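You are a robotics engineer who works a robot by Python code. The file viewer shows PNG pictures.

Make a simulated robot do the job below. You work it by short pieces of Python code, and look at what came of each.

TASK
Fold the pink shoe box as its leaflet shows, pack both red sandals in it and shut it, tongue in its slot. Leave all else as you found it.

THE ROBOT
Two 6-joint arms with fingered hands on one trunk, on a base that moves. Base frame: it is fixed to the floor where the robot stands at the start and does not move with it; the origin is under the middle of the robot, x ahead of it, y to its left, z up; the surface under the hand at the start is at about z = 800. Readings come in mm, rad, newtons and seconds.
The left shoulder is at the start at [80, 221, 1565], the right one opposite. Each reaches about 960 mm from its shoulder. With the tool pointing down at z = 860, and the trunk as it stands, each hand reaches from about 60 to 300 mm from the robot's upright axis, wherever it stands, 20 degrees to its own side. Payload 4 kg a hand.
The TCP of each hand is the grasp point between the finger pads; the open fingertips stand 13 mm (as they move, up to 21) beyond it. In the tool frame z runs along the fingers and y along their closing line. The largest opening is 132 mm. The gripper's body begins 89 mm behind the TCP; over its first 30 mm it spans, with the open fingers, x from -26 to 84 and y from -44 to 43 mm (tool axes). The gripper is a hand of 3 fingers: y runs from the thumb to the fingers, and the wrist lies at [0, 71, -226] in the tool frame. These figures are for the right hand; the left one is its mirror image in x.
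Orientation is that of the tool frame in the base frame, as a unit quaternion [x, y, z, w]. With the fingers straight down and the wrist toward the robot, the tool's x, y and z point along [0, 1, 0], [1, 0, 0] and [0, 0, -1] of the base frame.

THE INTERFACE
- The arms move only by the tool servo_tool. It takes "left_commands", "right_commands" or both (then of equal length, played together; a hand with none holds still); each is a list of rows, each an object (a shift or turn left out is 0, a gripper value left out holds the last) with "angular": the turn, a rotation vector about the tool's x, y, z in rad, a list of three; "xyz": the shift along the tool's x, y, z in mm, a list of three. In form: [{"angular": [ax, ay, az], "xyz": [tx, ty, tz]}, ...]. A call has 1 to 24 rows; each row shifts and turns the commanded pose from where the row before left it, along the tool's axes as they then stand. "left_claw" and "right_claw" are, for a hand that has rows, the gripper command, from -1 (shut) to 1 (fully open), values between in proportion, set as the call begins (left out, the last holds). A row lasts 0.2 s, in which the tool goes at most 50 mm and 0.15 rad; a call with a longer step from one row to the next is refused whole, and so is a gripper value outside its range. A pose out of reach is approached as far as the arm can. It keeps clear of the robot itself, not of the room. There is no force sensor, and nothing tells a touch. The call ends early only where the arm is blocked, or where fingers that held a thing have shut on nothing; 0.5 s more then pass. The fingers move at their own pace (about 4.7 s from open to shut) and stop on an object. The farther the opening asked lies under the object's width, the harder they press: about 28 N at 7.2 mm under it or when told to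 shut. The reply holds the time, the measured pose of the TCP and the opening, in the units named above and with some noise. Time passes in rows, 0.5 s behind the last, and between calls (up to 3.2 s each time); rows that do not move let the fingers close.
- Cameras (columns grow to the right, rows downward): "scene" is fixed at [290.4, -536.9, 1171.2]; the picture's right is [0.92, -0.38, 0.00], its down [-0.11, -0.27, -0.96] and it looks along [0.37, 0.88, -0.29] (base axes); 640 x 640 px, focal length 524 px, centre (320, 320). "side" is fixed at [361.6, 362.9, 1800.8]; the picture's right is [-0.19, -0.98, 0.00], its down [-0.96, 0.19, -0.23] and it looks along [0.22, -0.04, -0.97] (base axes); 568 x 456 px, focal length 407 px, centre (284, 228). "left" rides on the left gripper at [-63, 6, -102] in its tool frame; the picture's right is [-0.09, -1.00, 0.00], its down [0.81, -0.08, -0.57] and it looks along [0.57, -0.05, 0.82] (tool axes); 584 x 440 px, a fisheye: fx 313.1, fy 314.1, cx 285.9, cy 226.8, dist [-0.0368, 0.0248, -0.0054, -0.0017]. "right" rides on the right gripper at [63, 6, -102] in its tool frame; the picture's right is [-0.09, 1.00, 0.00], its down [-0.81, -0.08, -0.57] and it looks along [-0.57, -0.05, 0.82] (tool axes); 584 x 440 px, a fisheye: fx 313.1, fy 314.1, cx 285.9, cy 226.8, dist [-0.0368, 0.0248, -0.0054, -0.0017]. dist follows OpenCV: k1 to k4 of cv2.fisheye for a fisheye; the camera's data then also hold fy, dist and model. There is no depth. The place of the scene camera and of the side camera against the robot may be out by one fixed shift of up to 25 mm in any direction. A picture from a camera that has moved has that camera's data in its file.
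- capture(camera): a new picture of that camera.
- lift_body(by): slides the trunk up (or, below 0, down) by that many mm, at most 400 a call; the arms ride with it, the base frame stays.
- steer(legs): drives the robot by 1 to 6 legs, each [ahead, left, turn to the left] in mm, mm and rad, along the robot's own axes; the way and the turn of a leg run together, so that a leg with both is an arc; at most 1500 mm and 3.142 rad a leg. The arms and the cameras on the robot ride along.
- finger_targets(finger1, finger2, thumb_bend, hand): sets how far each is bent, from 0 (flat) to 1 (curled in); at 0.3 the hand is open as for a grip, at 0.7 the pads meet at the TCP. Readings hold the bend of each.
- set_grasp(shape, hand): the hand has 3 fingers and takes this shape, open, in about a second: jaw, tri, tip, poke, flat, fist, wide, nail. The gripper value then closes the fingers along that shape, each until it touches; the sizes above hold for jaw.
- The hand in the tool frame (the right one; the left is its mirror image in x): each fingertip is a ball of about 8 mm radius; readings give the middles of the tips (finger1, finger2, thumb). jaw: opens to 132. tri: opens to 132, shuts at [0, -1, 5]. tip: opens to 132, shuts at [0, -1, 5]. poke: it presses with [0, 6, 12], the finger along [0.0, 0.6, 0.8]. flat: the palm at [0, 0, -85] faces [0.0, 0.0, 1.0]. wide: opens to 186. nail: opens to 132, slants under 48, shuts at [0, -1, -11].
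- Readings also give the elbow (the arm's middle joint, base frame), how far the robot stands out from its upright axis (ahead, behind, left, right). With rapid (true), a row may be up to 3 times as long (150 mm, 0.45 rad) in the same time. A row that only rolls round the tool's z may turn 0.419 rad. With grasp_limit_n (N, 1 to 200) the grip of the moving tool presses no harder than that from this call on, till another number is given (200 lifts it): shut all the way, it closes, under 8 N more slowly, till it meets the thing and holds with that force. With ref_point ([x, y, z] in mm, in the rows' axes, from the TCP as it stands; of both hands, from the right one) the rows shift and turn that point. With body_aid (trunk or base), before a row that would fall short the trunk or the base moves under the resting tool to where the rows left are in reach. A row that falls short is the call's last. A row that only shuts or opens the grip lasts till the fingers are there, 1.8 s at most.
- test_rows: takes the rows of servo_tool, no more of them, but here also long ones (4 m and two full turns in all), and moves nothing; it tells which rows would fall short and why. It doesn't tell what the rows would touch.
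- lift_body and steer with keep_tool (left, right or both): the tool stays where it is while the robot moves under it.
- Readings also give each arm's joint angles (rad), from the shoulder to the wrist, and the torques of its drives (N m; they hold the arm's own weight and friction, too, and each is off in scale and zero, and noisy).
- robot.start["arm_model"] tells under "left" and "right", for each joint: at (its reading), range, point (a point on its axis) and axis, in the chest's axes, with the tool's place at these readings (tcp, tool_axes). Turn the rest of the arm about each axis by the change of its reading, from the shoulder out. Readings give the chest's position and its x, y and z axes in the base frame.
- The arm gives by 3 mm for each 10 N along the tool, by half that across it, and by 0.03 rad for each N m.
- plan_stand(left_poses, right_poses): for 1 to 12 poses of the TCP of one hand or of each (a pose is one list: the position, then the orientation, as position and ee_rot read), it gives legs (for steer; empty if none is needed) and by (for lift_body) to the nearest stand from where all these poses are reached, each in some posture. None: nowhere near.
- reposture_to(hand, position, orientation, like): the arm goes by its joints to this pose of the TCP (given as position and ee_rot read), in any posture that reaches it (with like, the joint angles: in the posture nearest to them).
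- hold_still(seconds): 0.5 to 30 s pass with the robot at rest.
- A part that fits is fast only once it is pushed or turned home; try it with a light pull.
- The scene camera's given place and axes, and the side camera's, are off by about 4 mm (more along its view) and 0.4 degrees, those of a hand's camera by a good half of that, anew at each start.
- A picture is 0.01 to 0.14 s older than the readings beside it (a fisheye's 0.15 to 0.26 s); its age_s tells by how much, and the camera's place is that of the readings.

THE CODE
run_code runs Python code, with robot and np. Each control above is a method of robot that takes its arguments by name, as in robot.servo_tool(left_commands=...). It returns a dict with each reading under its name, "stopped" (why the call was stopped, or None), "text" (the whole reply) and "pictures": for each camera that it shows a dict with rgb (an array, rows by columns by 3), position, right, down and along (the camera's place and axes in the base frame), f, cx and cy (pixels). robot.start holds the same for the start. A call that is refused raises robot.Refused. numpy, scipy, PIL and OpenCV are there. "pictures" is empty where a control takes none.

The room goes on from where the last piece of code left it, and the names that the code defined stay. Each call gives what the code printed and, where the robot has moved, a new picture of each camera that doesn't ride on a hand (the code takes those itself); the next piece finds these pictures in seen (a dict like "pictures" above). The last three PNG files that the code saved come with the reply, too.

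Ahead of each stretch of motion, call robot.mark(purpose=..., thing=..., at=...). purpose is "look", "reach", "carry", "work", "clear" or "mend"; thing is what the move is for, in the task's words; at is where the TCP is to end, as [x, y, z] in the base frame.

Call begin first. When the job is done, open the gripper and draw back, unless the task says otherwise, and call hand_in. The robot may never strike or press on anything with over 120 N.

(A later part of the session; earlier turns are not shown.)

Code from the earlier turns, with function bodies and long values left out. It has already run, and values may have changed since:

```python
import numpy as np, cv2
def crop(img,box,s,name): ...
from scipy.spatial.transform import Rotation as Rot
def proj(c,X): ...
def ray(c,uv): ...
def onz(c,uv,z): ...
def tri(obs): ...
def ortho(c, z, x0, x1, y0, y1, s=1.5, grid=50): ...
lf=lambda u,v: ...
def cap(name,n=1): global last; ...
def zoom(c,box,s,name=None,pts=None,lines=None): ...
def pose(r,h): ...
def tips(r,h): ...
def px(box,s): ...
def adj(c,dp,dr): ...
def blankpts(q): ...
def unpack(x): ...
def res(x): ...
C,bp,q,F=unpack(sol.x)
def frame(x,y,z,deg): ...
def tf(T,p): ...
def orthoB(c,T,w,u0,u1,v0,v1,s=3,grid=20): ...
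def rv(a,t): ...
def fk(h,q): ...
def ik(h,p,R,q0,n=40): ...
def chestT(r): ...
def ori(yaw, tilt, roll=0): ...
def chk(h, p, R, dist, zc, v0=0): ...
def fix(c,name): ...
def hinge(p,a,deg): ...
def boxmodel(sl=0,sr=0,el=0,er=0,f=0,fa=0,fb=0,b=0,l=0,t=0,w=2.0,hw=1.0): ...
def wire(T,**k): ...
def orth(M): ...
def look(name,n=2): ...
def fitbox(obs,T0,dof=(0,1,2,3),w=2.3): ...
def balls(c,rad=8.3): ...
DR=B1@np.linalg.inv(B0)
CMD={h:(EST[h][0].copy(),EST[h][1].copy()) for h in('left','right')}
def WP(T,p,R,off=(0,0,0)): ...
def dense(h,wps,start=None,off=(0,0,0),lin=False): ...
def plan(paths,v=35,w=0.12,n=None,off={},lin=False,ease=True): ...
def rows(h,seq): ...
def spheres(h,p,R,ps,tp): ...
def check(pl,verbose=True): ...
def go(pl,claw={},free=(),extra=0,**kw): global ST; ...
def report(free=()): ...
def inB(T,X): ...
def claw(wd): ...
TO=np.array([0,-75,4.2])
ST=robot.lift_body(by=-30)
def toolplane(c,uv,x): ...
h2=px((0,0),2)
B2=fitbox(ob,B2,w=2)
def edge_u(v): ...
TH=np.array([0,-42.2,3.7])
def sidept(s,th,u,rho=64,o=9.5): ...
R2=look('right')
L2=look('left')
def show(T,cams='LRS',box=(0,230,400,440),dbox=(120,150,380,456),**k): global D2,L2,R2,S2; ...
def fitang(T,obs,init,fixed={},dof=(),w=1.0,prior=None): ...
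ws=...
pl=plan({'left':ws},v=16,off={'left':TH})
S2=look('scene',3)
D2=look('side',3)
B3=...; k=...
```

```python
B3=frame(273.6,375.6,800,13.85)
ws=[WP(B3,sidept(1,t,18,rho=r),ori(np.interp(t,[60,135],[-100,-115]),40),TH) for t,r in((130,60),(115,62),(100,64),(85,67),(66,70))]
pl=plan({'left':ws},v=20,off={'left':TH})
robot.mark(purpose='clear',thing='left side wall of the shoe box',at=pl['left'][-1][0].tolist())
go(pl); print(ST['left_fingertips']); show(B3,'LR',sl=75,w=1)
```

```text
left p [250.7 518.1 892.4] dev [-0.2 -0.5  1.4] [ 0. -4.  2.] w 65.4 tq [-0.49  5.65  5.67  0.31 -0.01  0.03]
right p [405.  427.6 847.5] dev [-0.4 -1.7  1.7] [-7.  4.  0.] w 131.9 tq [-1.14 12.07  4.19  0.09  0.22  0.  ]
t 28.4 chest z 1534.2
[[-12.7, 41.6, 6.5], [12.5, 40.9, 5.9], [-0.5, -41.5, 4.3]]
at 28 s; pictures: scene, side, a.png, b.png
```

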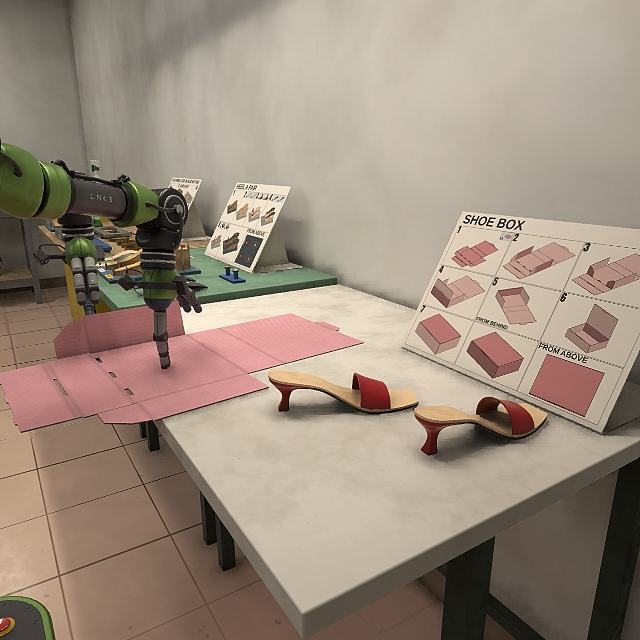

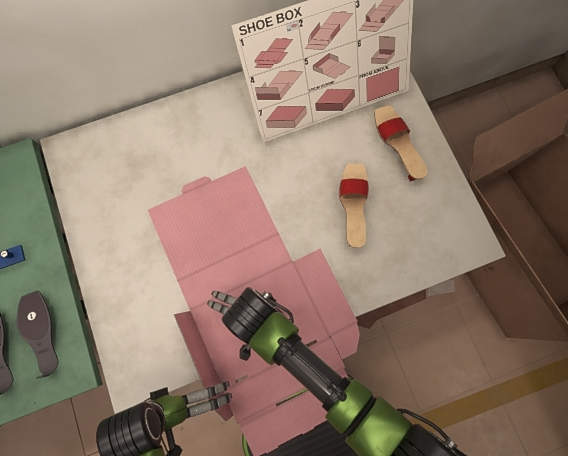

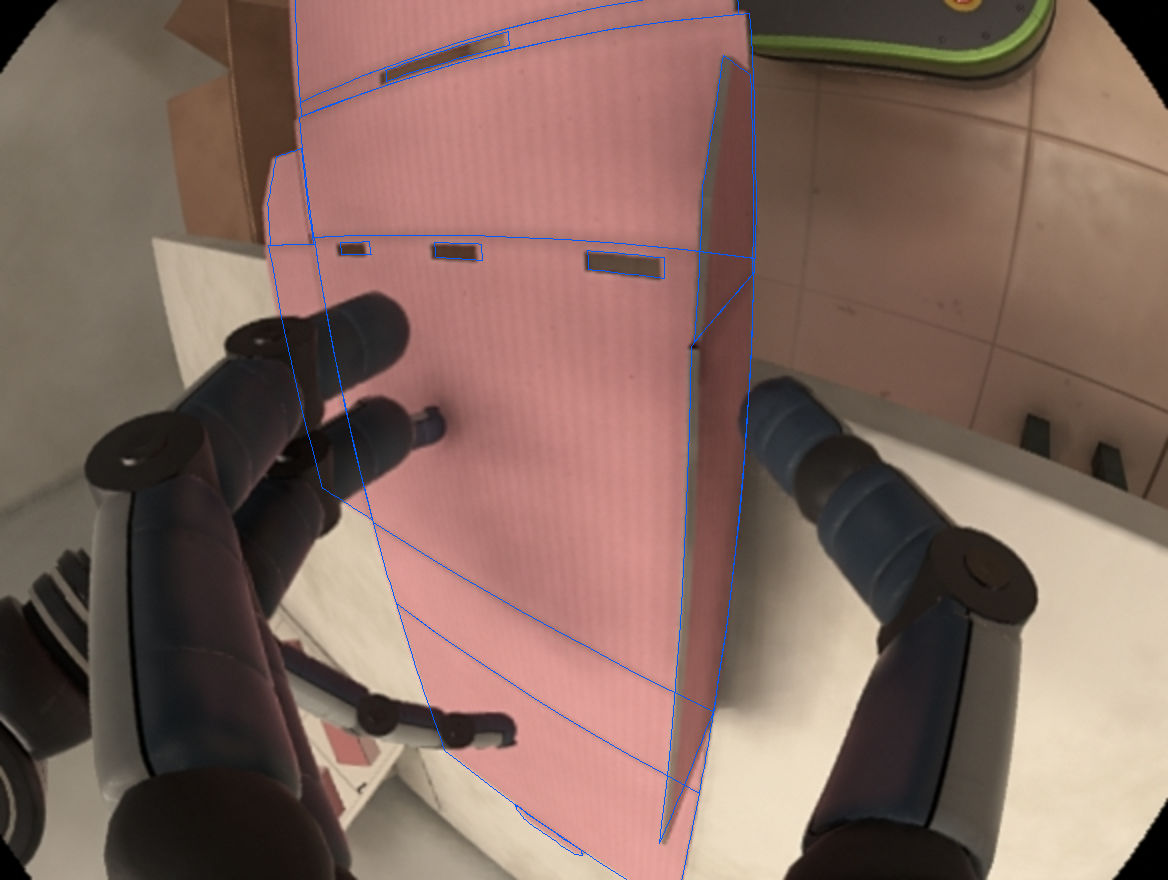

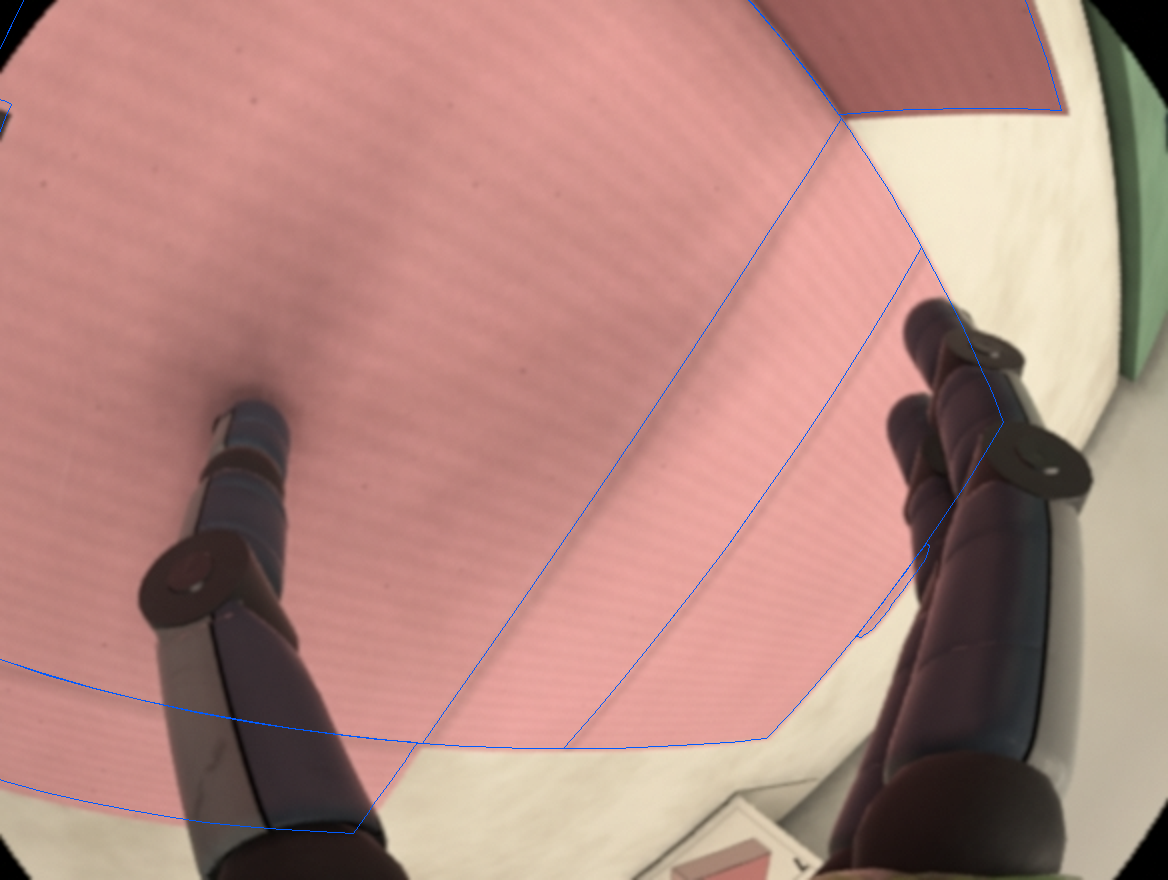

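```python
B3=frame(273.8,374.8,800,13.85)
TEw=tf(DR,F[:2])
def edge_u(T,v):
    E=inB(T,TEw); return np.interp(v,E[::-1,1],E[::-1,0])
print([edge_u(B3,v) for v in(212,0,-200,-240)])
HL=ori(-25,16); OR=ori(90,45); TH=np.array([0,-42,4.])
pl=plan({'left':[WP(B3,[22,168,96],ori(-90,38),TO),WP(B3,[45,120,108],ori(-62,28),TO),WP(B3,[76,45,62],ori(-32,18),TO),WP(B3,[80,32,26],HL,TO),WP(B3,[80,32,7.5],HL,TO)],
         'right':[WP(B3,[88,-36,34],ori(47,28),TO),WP(B3,[30,-200,42],ori(78,40),TO),WP(B3,[-6,-240,20],OR,TH),WP(B3,[-7,-234,-8],OR,TH),WP(B3,[-7,-222,-17],OR,TH)]},v=24,w=0.11,off={'right':TO,'left':TO})
check(pl)
for i,(a,b) in enumerate(zip(pl['left'],pl['right'])):
    print(i,inB(B3,a[0]+a[1]@TH).round(),inB(B3,a[0]+a[1]@TO).round(),'|',inB(B3,b[0]+b[1]@TH).round(),inB(B3,b[0]+b[1]@TO).round())
print(robot.test_rows(right_commands=rows('right',pl['right']),left_commands=rows('left',pl['left']))['text'])
```

```text
[np.float64(48.286165326987486), np.float64(32.06984969342721), np.float64(16.771438718370337), np.float64(13.711756523358961)]
left n 17 margin [1.43 1.   0.71 2.72 0.07 1.31] err 0.000 dq 0.16 end [-0.43  0.46  0.77  0.03 -1.65  0.06]
right n 17 margin [1.4  1.07 0.95 2.77 0.36 1.05] err 0.000 dq 0.14 end [ 0.26 -0.04  1.33  0.08 -1.31 -1.92]
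arm-arm clearance 55 at row 1 (np.int64(10), np.int64(1))
0 [ 18. 170.  72.] [ 22. 194.  50.] | [113.  -6.  34.] [ 92. -27.  18.]
1 [ 18. 160.  92.] [ 21. 185.  71.] | [107. -17.  50.] [ 87. -39.  34.]
2 [ 21. 148. 112.] [ 22. 174.  91.] | [ 97. -37.  54.] [ 80. -59.  37.]
3 [ 25. 136. 119.] [ 23. 162.  99.] | [ 88. -57.  56.] [ 73. -80.  39.]
4 [ 31. 126. 121.] [ 27. 153. 102.] | [ 79. -77.  58.] [  66. -101.   40.]
5 [ 39. 117. 123.] [ 32. 143. 105.] | [ 71. -98.  60.] [  59. -122.   41.]
6 [ 48. 107. 124.] [ 38. 134. 107.] | [  62. -118.   61.] [  52. -142.   41.]
7 [ 56.  97. 124.] [ 43. 123. 108.] | [  53. -138.   62.] [  45. -163.   42.]
8 [ 65.  86. 122.] [ 49. 111. 107.] | [  44. -158.   63.] [  37. -182.   42.]
9 [ 74.  72. 116.] [ 56.  95. 102.] | [  35. -177.   63.] [  29. -201.   42.]
10 [ 84.  57. 106.] [63. 79. 93.] | [  24. -196.   60.] [  21. -220.   38.]
11 [92. 44. 94.] [69. 64. 82.] | [  14. -213.   52.] [  11. -237.   29.]
12 [100.  33.  80.] [74. 51. 69.] | [   4. -229.   40.] [   2. -253.   18.]
13 [105.  24.  63.] [78. 40. 53.] | [  -5. -240.   24.] [  -5. -263.    0.]
14 [108.  19.  42.] [80. 33. 32.] | [  -7. -237.    1.] [  -7. -260.  -22.]
15 [109.  19.  25.] [80. 32. 16.] | [  -7. -229.  -13.] [  -7. -252.  -37.]
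16 [109.  19.  17.] [80. 32.  8.] | [  -7. -222.  -17.] [  -7. -245.  -40.]
every row is in reach
left fingertips at the last pose, as now bent (base frame): [[451.0, 391.0, 838.0], [456.0, 415.0, 838.0], [375.0, 419.0, 817.0]]
right fingertips at the last pose, as now bent (base frame): [[287.0, 233.0, 865.0], [310.0, 239.0, 865.0], [324.0, 134.0, 760.0]]
at 28 s; pictures: scene, side
```

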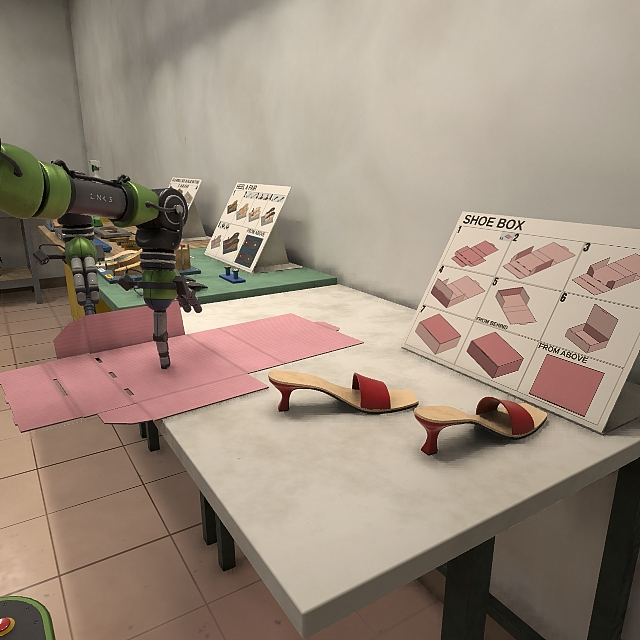

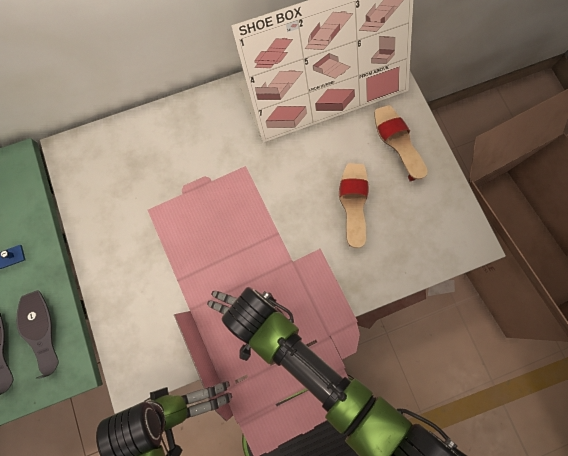

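```python
robot.mark(purpose='reach',thing='right side wall of the shoe box',at=pl['right'][-1][0].tolist())
go(pl,claw={'left':1,'right':claw(66)},free=('right',)); print(ST['right_fingertips'],inB(B3,tips(ST,'right')[2]),inB(B3,tips(ST,'left')[2])); show(B3,'RS',sl=75,w=1)
```

```text
left p [415.1 410.4 835.3] dev [ 1.7 -0.9  3.1] [ 5.  5. -2.] w 131.9 tq [-0.41 11.52  3.71  0.05  0.04  0.03]
right p [311.7 183.3 815.6] dev [-2.  -0.4  0.1] [ 4.  3. -2.] w 65.8 tq [-0.51  6.08  5.85  0.25 -0.5   0.  ]
t 33.1 chest z 1535.2
[[12.2, 40.7, 5.1], [-12.3, 40.8, 5.0], [0.0, -42.0, 4.4]] [  -9.17 -221.45  -17.32] [81.88 31.01 10.2 ]
at 33 s; pictures: scene, side, a.png, b.png
```

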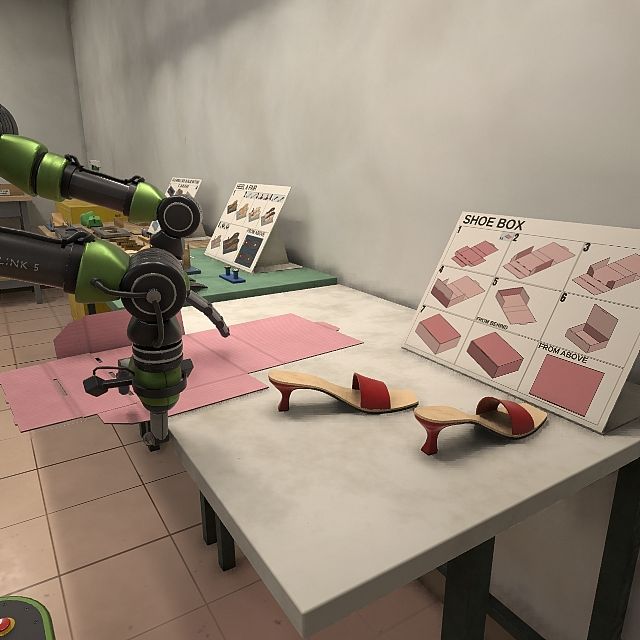

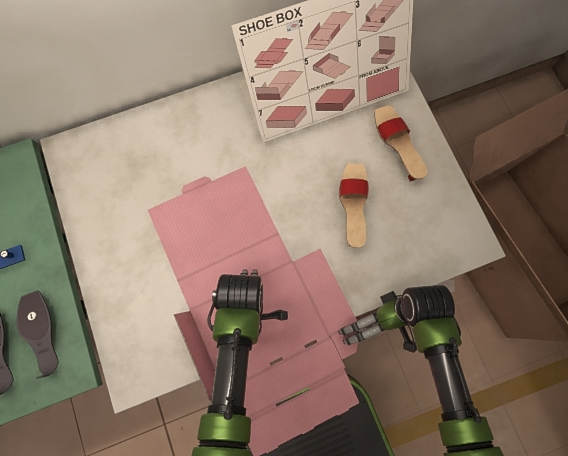

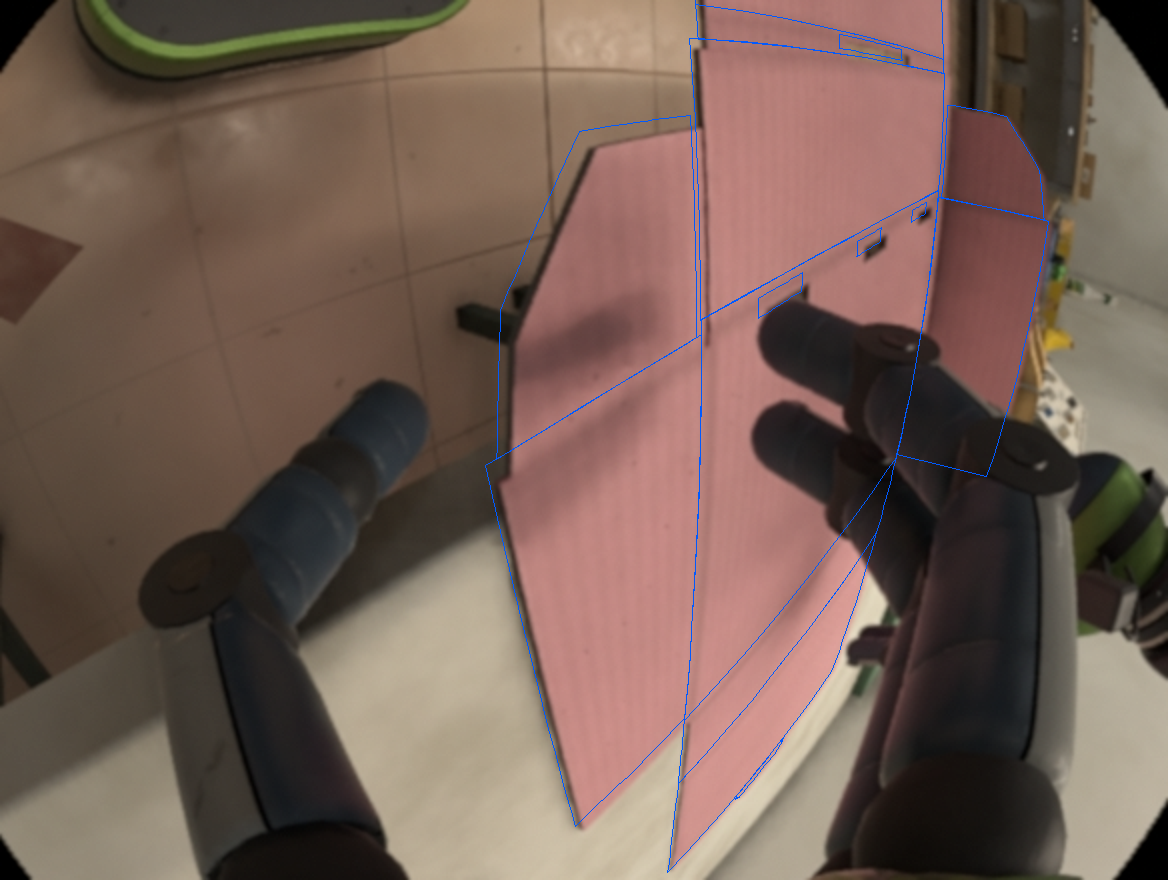

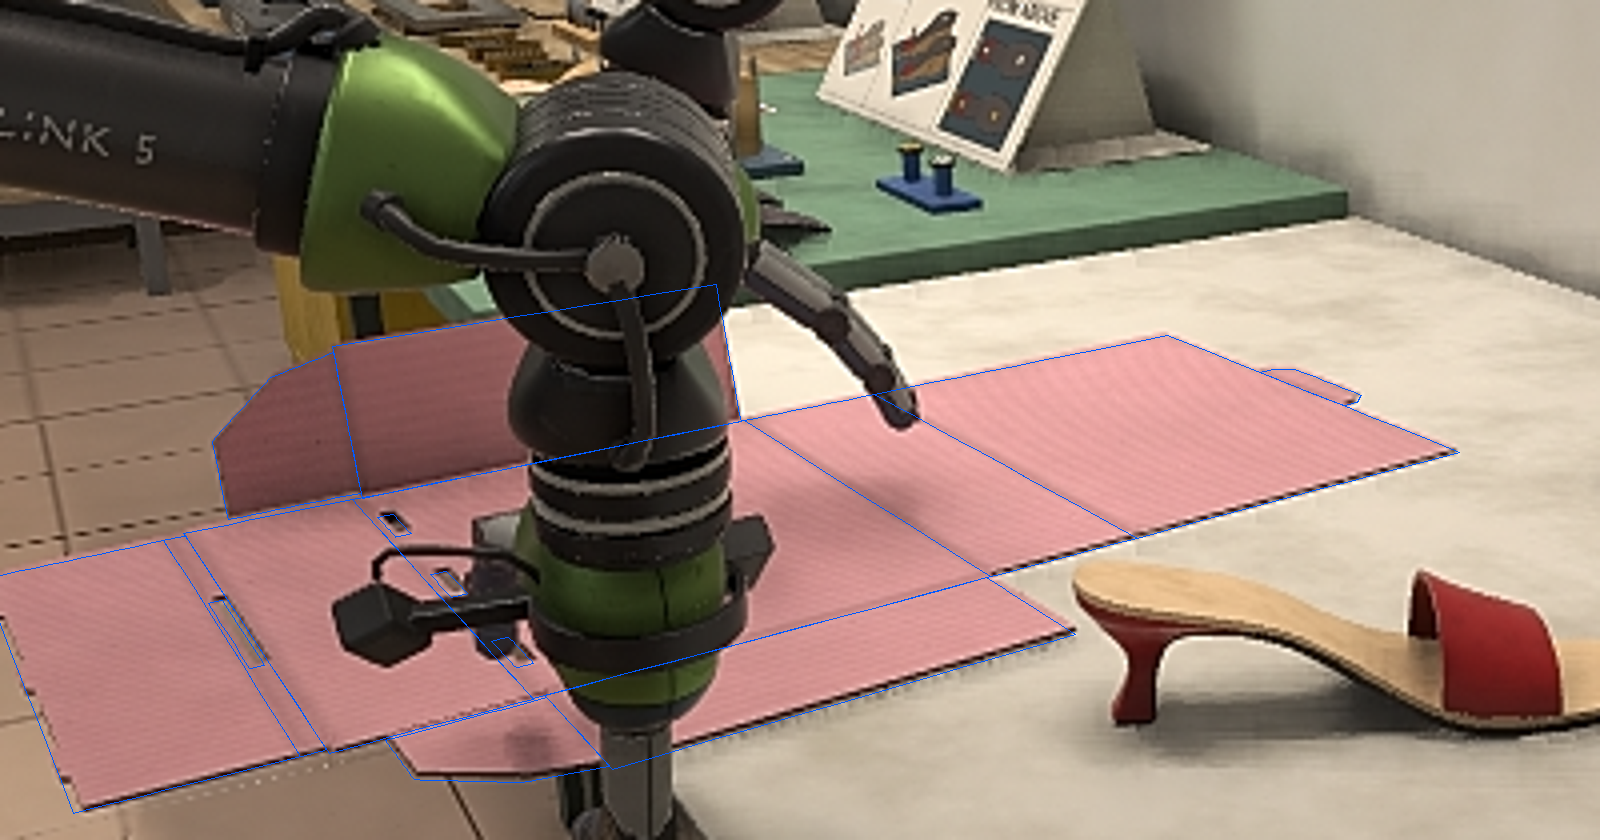

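```python
s4=px((0,230),4)
k,B3=fitang(B3,[(R2,'sideR',3,h2(497,483)),(R2,'sideR',2,h2(580,829)),(R2,'earR',3,h2(591,148)),(R2,'slot1','c',h2(874,248)),(R2,'slot2','c',h2(922,216)),(R2,'front',3,h2(697,48)),(S2,'inner',3,s4(81,808)),(S2,'sideR',2,s4(1075,630)),(S2,'lid',3,s4(1457,450)),(S2,'earR',3,s4(415,774)),(D2,'lid',3,(244.5,166.5)),(D2,'lid',2,(148.5,209.5)),(D2,'sideR',2,(320.5,249.5)),(S2,'sideL',3,s4(333,347))],dict(sl=75),dof=(0,1,3))
ws=[WP(B3,[-8,-208,-19],OR,TH),WP(B3,[-8,-200,-15],OR,TH)]+[WP(B3,sidept(-1,t,np.interp(t,[18,70],[-8,14]),rho=62),ori(np.interp(t,[30,130],[90,100]),45),TH) for t in list(range(5,126,10))+[136]]
pl=plan({'right':ws},v=15,off={'right':TH}); check(pl)
robot.mark(purpose='work',thing='right side wall of the shoe box',at=pl['right'][-1][0].tolist())
go(pl); print(inB(B3,tips(ST,'right')[2])); show(B3,'RL',sl=75,sr=135,w=1)
```

```text
{'sl': 67.0} [276.14 377.86 800.    14.  ] res [ 0.3 -4.3  0.3 -2.3 -1.2 -0.7 -1.6 -0.6 -1.1 -0.  -0.5  1.8  0.6 -0.   1.1  0.   0.7 -0.2  1.9  0.2  0.9 -1.2 -1.1 -0.4 -0.9 -1.4 -0.1 -0.1]
right n 14 margin [1.63 1.07 0.98 2.78 0.46 1.11] err 0.000 dq 0.06 end [-0.12 -0.04  1.53  0.08 -1.5  -1.69]
arm-arm clearance 26 at row 12 (np.int64(2), np.int64(12))
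left p [414.9 410.5 834.9] dev [ 1.5 -0.8  2.7] [ 6.  5. -8.] w 131.9 tq [-1.31 12.05  3.83  0.59  0.08 -0.03]
right p [300.6 309.7 885.6] dev [-2.  -0.5  2.2] [-3.  0.  0.] w 64.5 tq [-0.27  6.25  5.43  0.56 -0.15 -0.01]
t 36.5 chest z 1535.2
[ 11.63 -98.29  53.63]
at 36 s; pictures: scene, side, a.png, b.png
```

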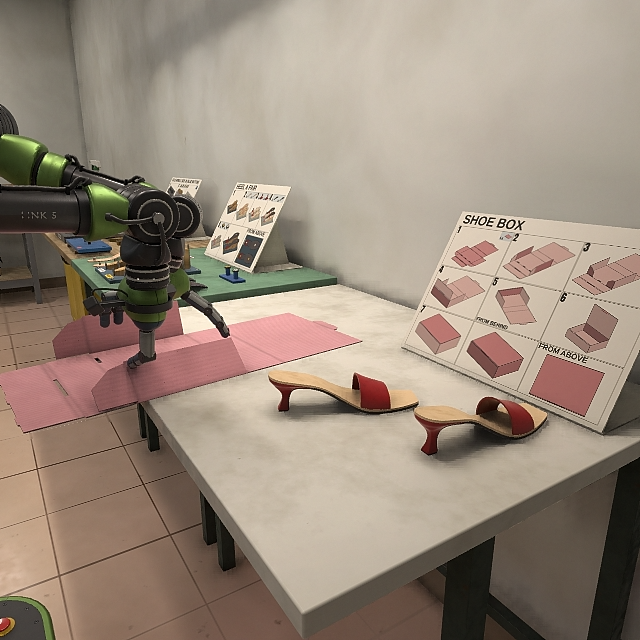

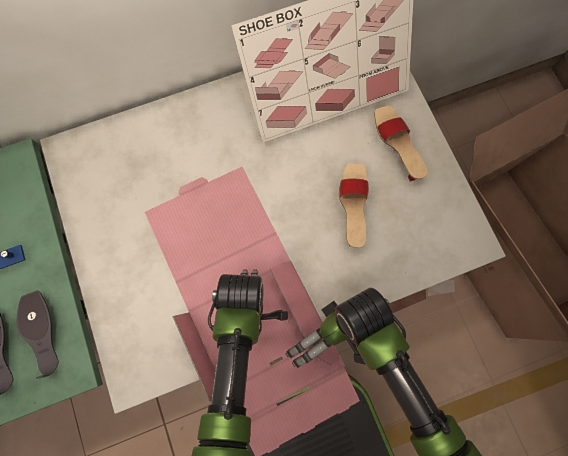

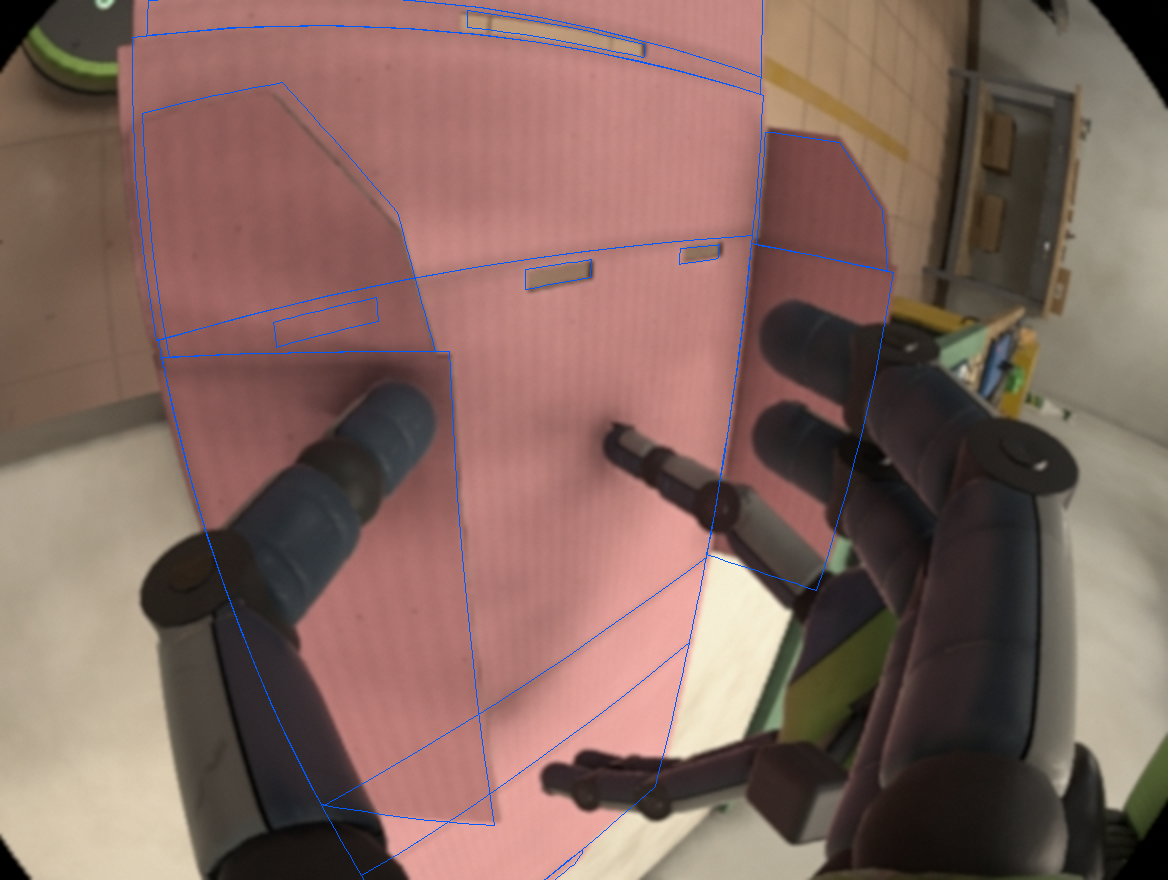

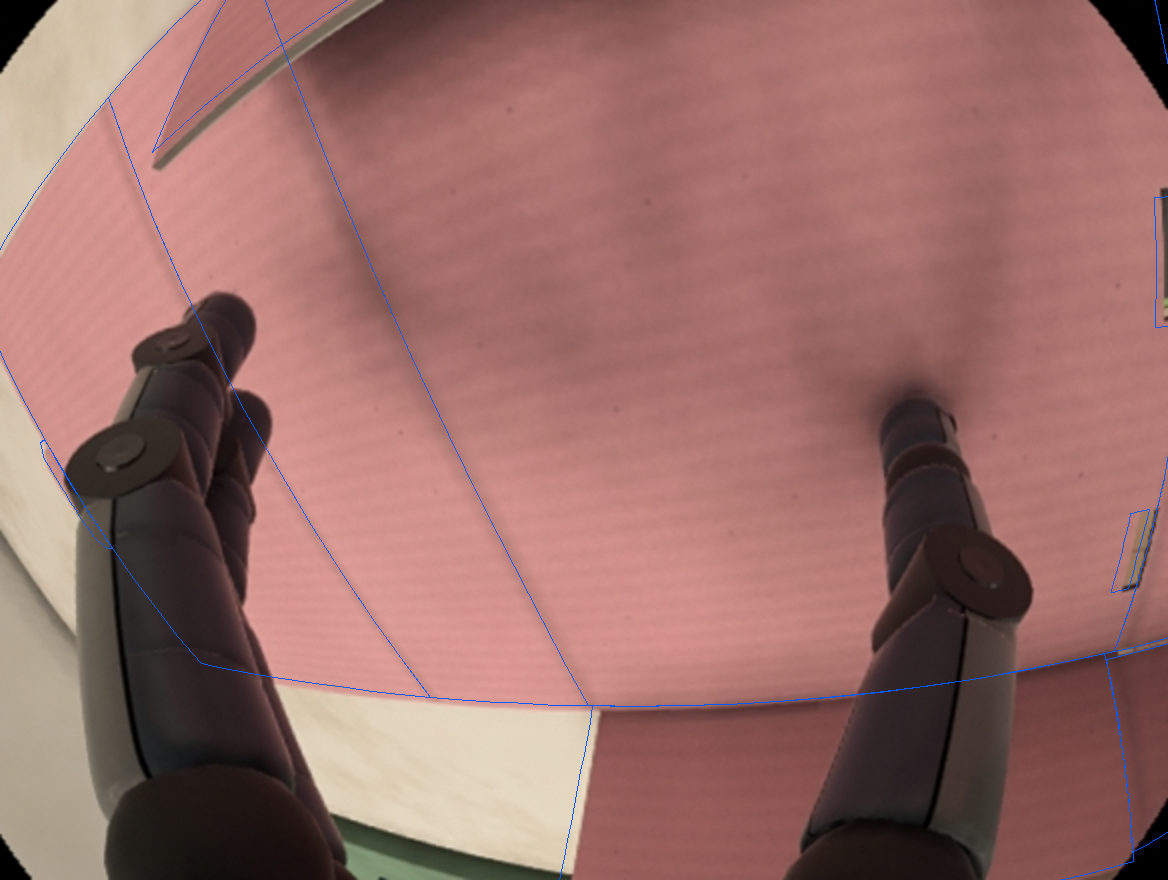

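```python
D2=look('side',3)
k,B3=fitang(B3,[(R2,'sideR',3,h2(450,351)),(R2,'sideR',2,h2(497,823)),(R2,'slot1','c',h2(559,275)),(R2,'slot2','c',h2(703,251)),(R2,'slotT','c',h2(556,33)),(L2,'sideR',2,h2(155,167)),(L2,'sideL',1,h2(601,711)),(D2,'lid',3,(241.5,167)),(D2,'lid',2,(145,212))],dict(sr=135),dict(sl=75),dof=(0,1,3))
ST=robot.hold_still(seconds=3)
def earpt(s,th,e,r=44,hh=27,o=9.8):
    T=hinge([0,s*136.5,1],[s,0,0],th)@hinge([1,0,1],[0,1,0],e); return tf(T,[1-r,s*(136.5+hh),1-o])
ws=[WP(B3,sidept(-1,t,u,rho=r),ori(y,44),TH) for t,u,r,y in((120,14,62,98),(105,13,62,95),(90,12,62,92),(74,9,61,88),(58,-10,52,82))]+[WP(B3,earpt(-1,70,0,o=20),ori(75,42),TH)]
pl=plan({'right':ws},v=20,off={'right':TH}); check(pl)
robot.mark(purpose='reach',thing='right ear of the shoe box',at=pl['right'][-1][0].tolist())
go(pl,free=('right',)); show(B3,'RD',sl=75,sr=75,w=1)
```

```text
{'sr': 135.1, 'sl': 75.0} [275.74 377.53 800.    14.88] res [-0.5  2.2  1.3 -0.   0.3 -1.3 -1.4 -0.4  4.  -0.2  0.4  0.   0.2 -0.4  1.2 -1.1  0.2 -0.9]
right n 8 margin [1.76 0.91 0.92 2.79 0.47 1.3 ] err 0.000 dq 0.08 end [ 0.05 -0.25  1.64  0.03 -1.39 -1.45]
arm-arm clearance 25 at row 0 (np.int64(2), np.int64(12))
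left p [413.1 411.3 834. ] dev [-0.3 -0.   1.8] [ 4.  6. -5.] w 131.4 tq [-0.89 12.31  3.88  0.44  0.15 -0.05]
right p [273.6 234.4 851.3] dev [-2.9 -1.6  0.7] [-1.  1.  0.] w 66.1 tq [-0.35  2.39  6.98  0.06 -0.11  0.1 ]
t 41.5 chest z 1535.2
at 42 s; pictures: scene, side, a.png, b.png
```

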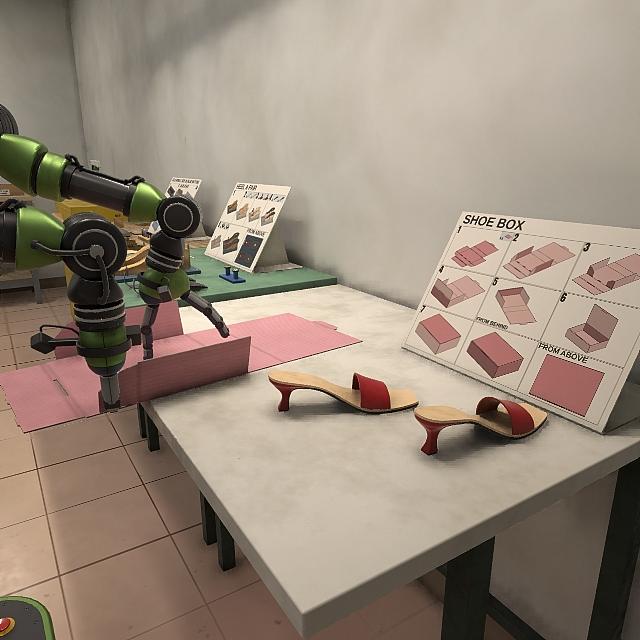

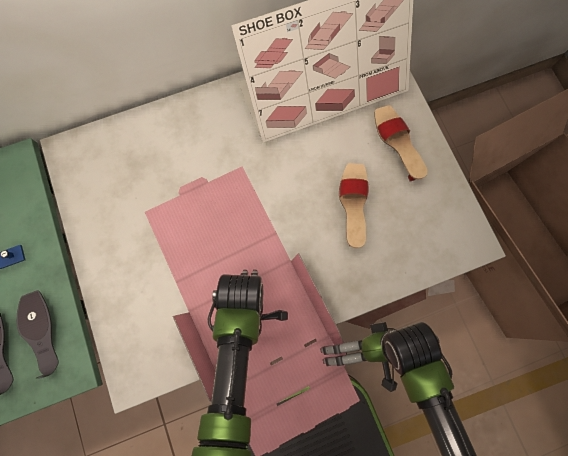

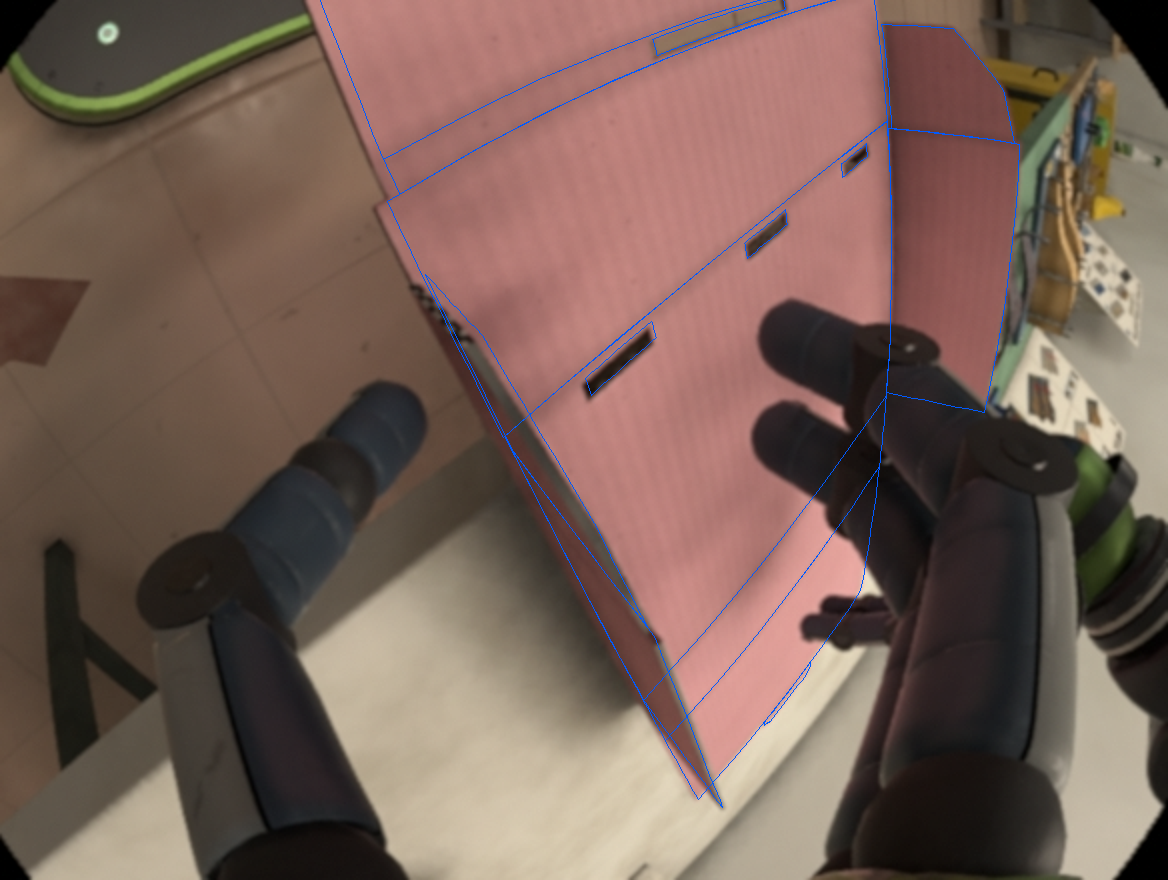

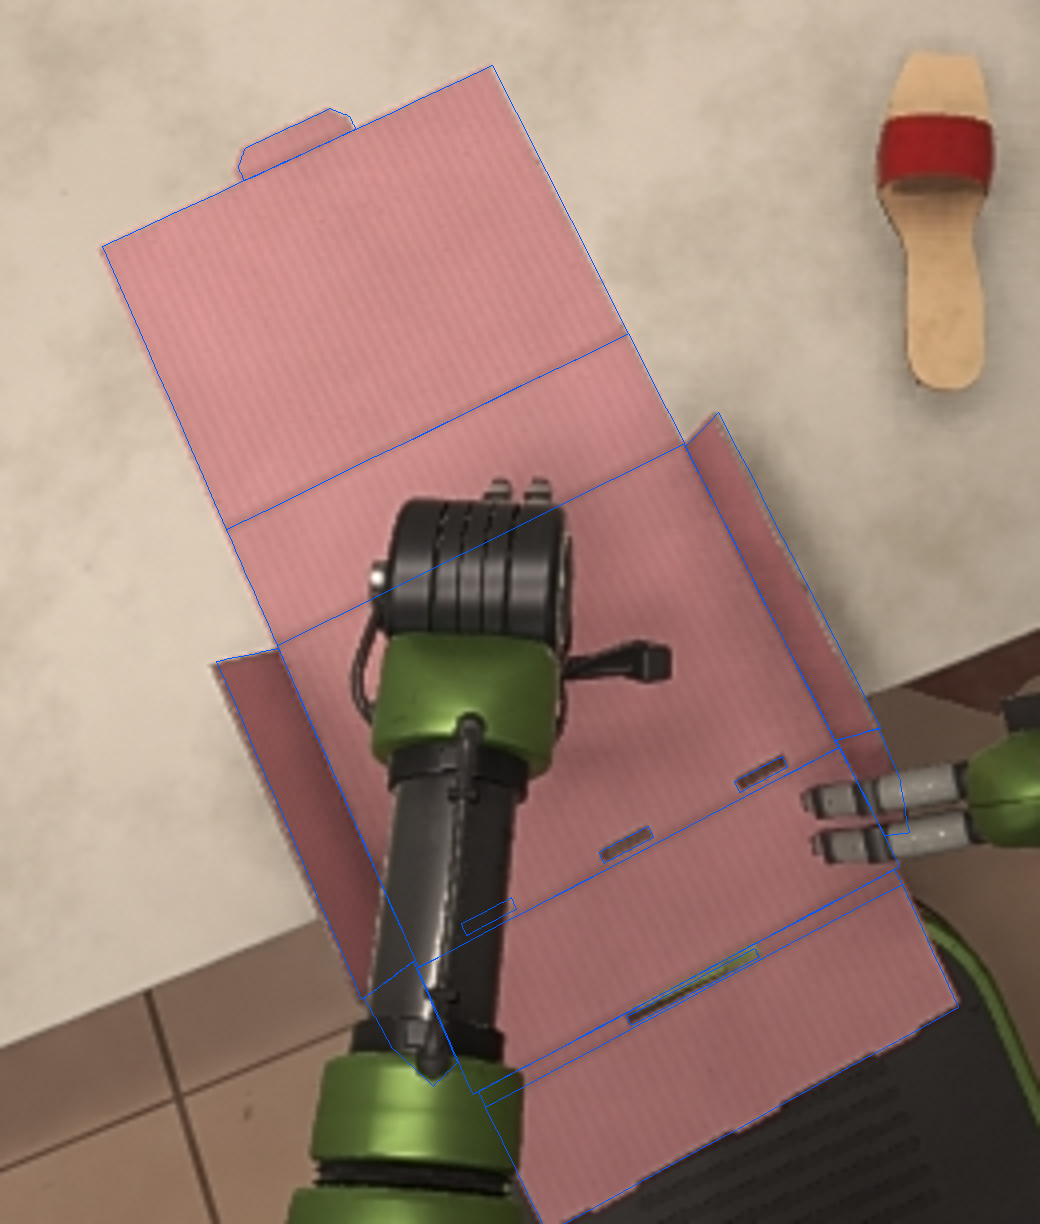

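```python
def earpath(T,s,emax=122):
    ws=[]
    for e in list(range(0,emax-5,12))+[emax]:
        th=np.interp(e,[0,25,50,90,125],[75,81,82,76,70]); yaw=-s*np.interp(e,[0,122],[75,44])
        ws.append(WP(T,earpt(s,th,e,r=45,hh=26),ori(yaw,40),TH))
    return ws
pl=plan({'right':earpath(B3,-1)},v=13,off={'right':TH}); check(pl)
pL,RL=CMD['left']; tp=pL+RL@TO; RL2=Rot.from_euler('z',25,degrees=True).as_matrix()@RL
pl2=plan({'right':earpath(B3,-1),'left':[(tp-RL2@TO,RL2)]},v=13,off={'right':TH,'left':TO}); check(pl2)
```

```text
right n 11 margin [1.62 0.88 0.86 2.85 0.53 1.59] err 0.000 dq 0.12 end [-0.24 -0.17  1.64 -0.   -1.47 -0.61]
arm-arm clearance 13 at row 10 (np.int64(2), np.int64(12))
left n 11 margin [1.44 1.58 0.74 2.69 0.35 2.59] err 0.000 dq 0.04 end [-0.37  0.43  0.83  0.17 -1.64  0.41]
right n 11 margin [1.62 0.88 0.86 2.85 0.53 1.59] err 0.000 dq 0.12 end [-0.24 -0.17  1.64 -0.   -1.47 -0.61]
arm-arm clearance 45 at row 10 (np.int64(2), np.int64(12))
at 42 s; pictures: none, as the robot has not moved
```

```python
RL2=Rot.from_euler('z',14,degrees=True).as_matrix()@RL
pl=plan({'right':earpath(B3,-1),'left':[(tp-RL2@TO,RL2)]},v=13,off={'right':TH,'left':TO}); check(pl)
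robot.mark(purpose='work',thing='right ear of the shoe box',at=pl['right'][-1][0].tolist())
go(pl); print(inB(B3,tips(ST,'right')[2])); show(B3,'RS',sl=75,sr=71,er=122,w=1)
```

```text
left n 11 margin [1.44 1.6  0.74 2.75 0.35 2.75] err 0.000 dq 0.03 end [-0.4   0.45  0.79  0.11 -1.65  0.25]
right n 11 margin [1.62 0.88 0.86 2.85 0.53 1.59] err 0.000 dq 0.12 end [-0.24 -0.17  1.64 -0.   -1.47 -0.61]
arm-arm clearance 29 at row 10 (np.int64(2), np.int64(12))
left p [415.3 427.6 834.6] dev [ 0.6 -0.9  2.4] [-0.  5.  3.] w 131.4 tq [-1.32 10.48  4.07  0.69 -0.17 -0.03]
right p [332.3 305.4 869.5] dev [-1.5 -0.9 -0.5] [-1.  7. -2.] w 64.4 tq [-0.19  6.17  6.47  0.02  0.24  0.19]
t 44.2 chest z 1535.0
[  15.18 -104.05   40.21]
at 44 s; pictures: scene, side, a.png, b.png
```

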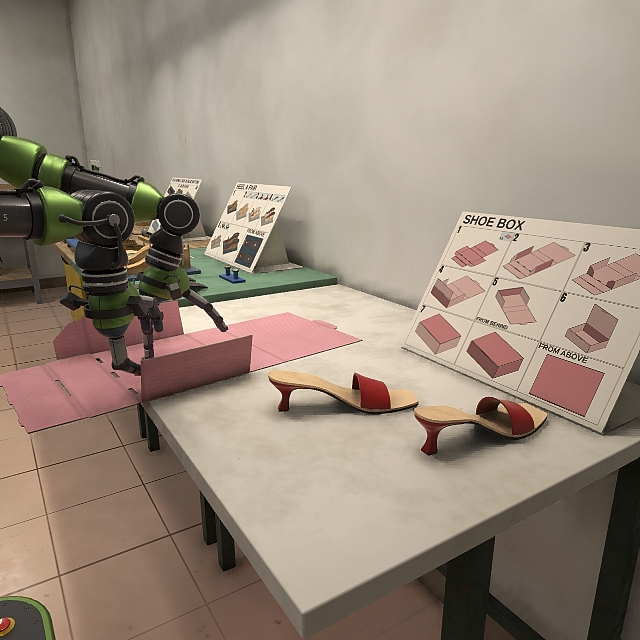

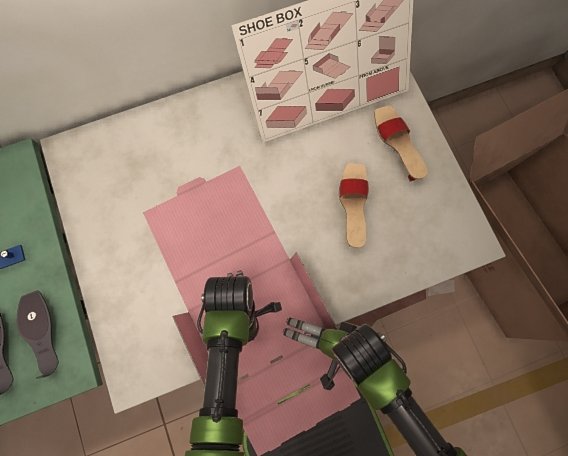

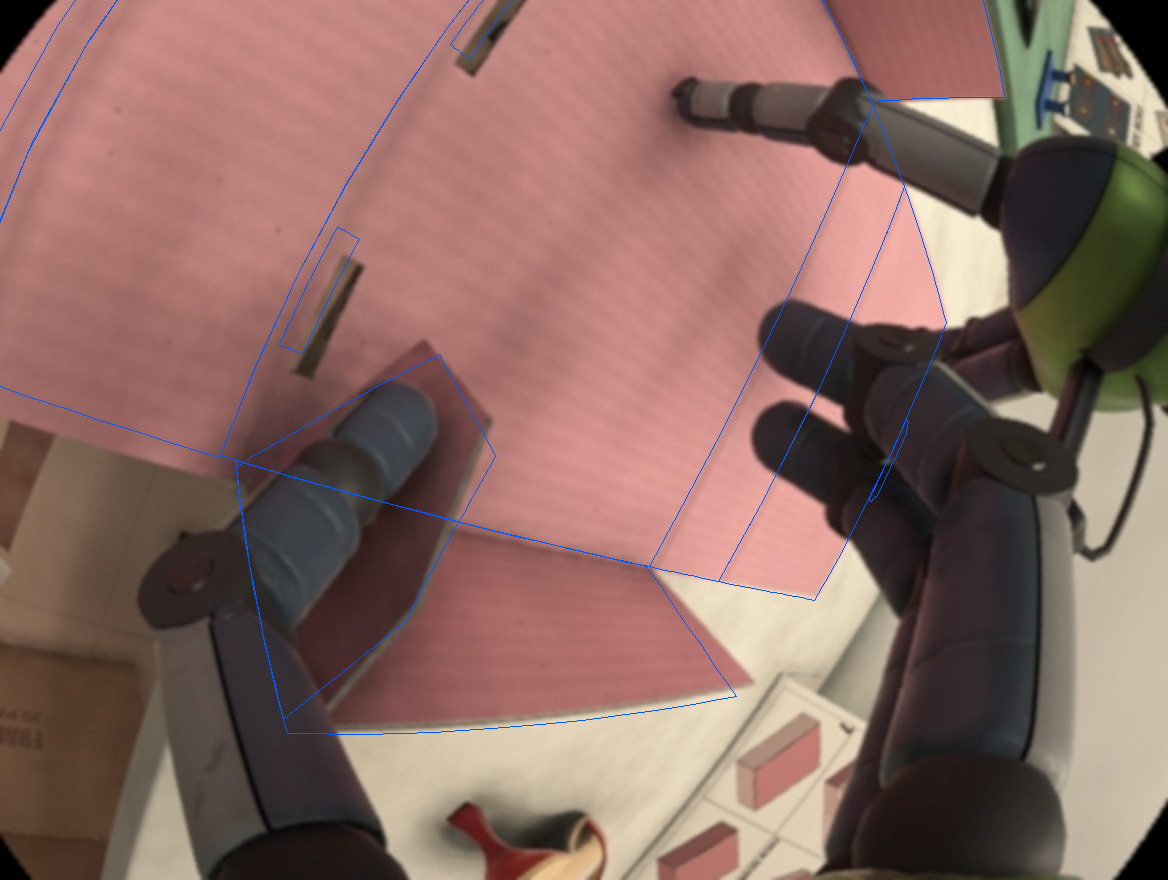

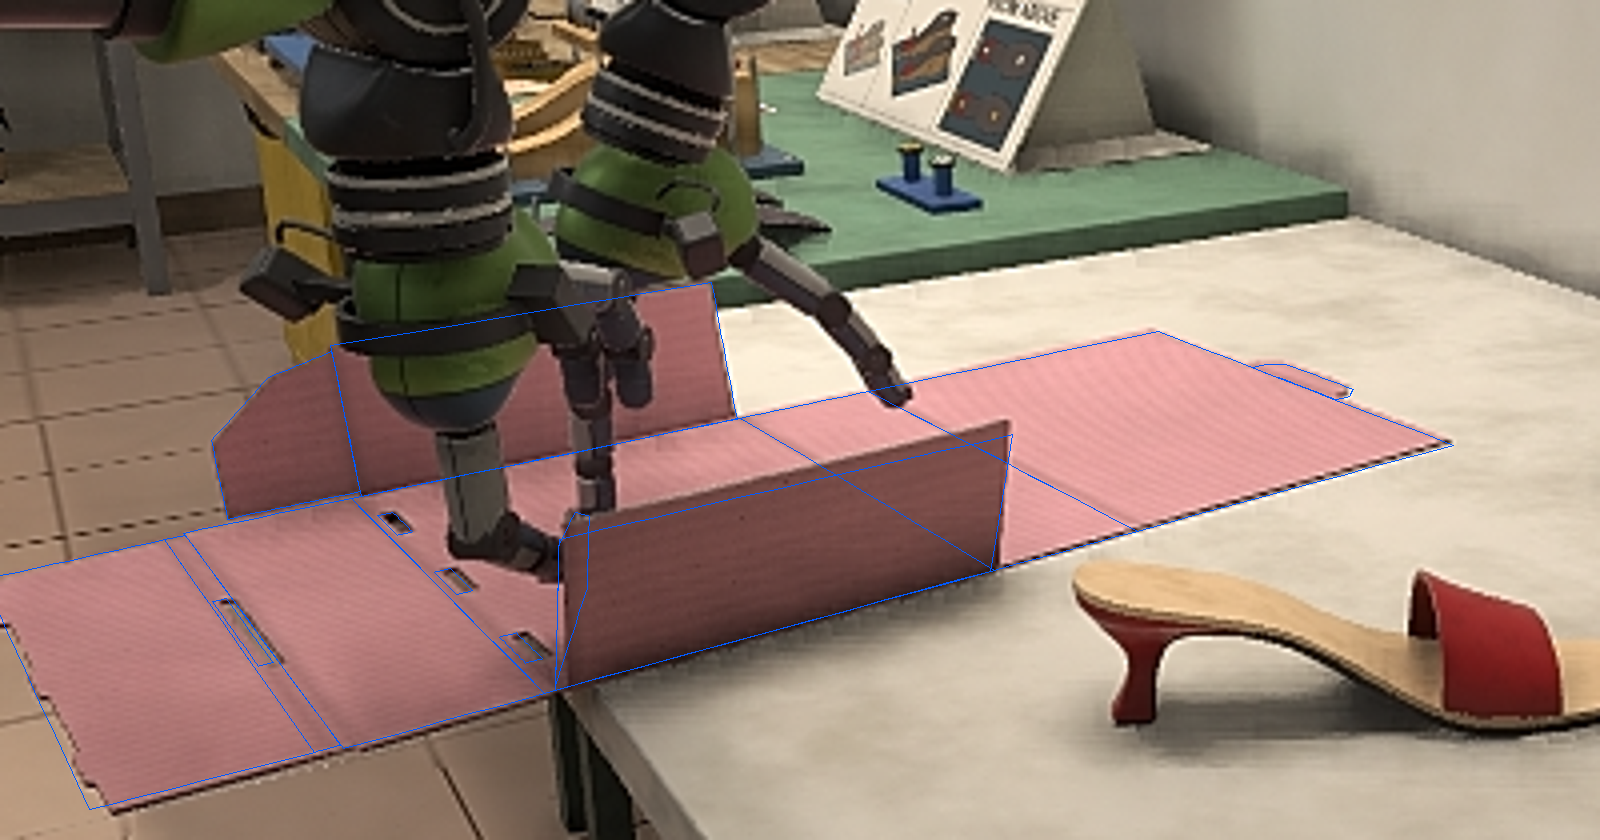

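```python
D2=look('side',3)
k,B3=fitang(B3,[(R2,'sideR',2,h2(753,684)),(R2,'sideR',1,h2(652,569)),(R2,'slot0','c',h2(328,318)),(R2,'earR',3,h2(490,422)),(R2,'earR',4,h2(426,340)),(R2,'sideL',2,h2(1008,97)),(S2,'inner',3,s4(113,811)),(S2,'sideR',2,s4(1008,421)),(D2,'lid',3,(239,166)),(D2,'lid',2,(143,212.5))],dict(sr=80,er=112),dict(sl=75),dof=(0,1,3))
ws=[WP(B3,earpt(-1,79,126,r=44,hh=30),ori(42,40),TH)]
pl=plan({'right':ws},v=8,off={'right':TH},n=2); go(pl,extra=1)
R3=look('right'); zoom(R3,(0,0,584,440),2,'c.png',None,wire(B3,sl=75,sr=79,er=126,w=1))
ws=[WP(B3,earpt(-1,78,100,r=44,hh=30),ori(44,40),TH),WP(B3,earpt(-1,76,72,r=45,hh=32),ori(44,38),TH),WP(B3,earpt(-1,75,48,r=48,hh=45),ori(42,36),TH)]
pl=plan({'right':ws},v=20,off={'right':TH})
robot.mark(purpose='clear',thing='right ear of the shoe box',at=pl['right'][-1][0].tolist())
go(pl,free=('right',)); show(B3,'RD',sl=75,sr=75,er=65,w=1)
```

```text
{'sr': 77.2, 'er': 113.4, 'sl': 75.0} [280.12 373.56 800.    16.21] res [ 1.  -0.   0.7 -0.3 -0.5 -0.8  0.   0.2 -0.3  0.  -1.8  0.1  0.4  0.7  2.2  0.3  0.6 -1.1 -0.  -0.3]
left p [415.2 427.3 834.4] dev [ 0.5 -1.2  2.2] [-2.  7.  3.] w 131.7 tq [-1.09 10.22  4.04  0.4  -0.29 -0.06]
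right p [340.3 305.1 868.5] dev [-2.  -1.3  0.1] [-4.  7. -2.] w 66.0 tq [ 0.63  5.55  6.49 -0.06  0.21  0.02]
t 45.4 chest z 1534.9
left p [415.6 427.4 834.1] dev [ 0.9 -1.1  1.9] [-5.  7.  2.] w 131.3 tq [-0.75 11.11  3.64  0.26 -0.28  0.03]
right p [290.6 272.6 881.6] dev [-2.8 -1.9  1.7] [ 5. -4.  4.] w 65.5 tq [ 0.44  1.35  7.2   0.03 -0.31  0.01]
t 47.0 chest z 1535.0
at 47 s; pictures: scene, side, c.png, a.png, b.png
```

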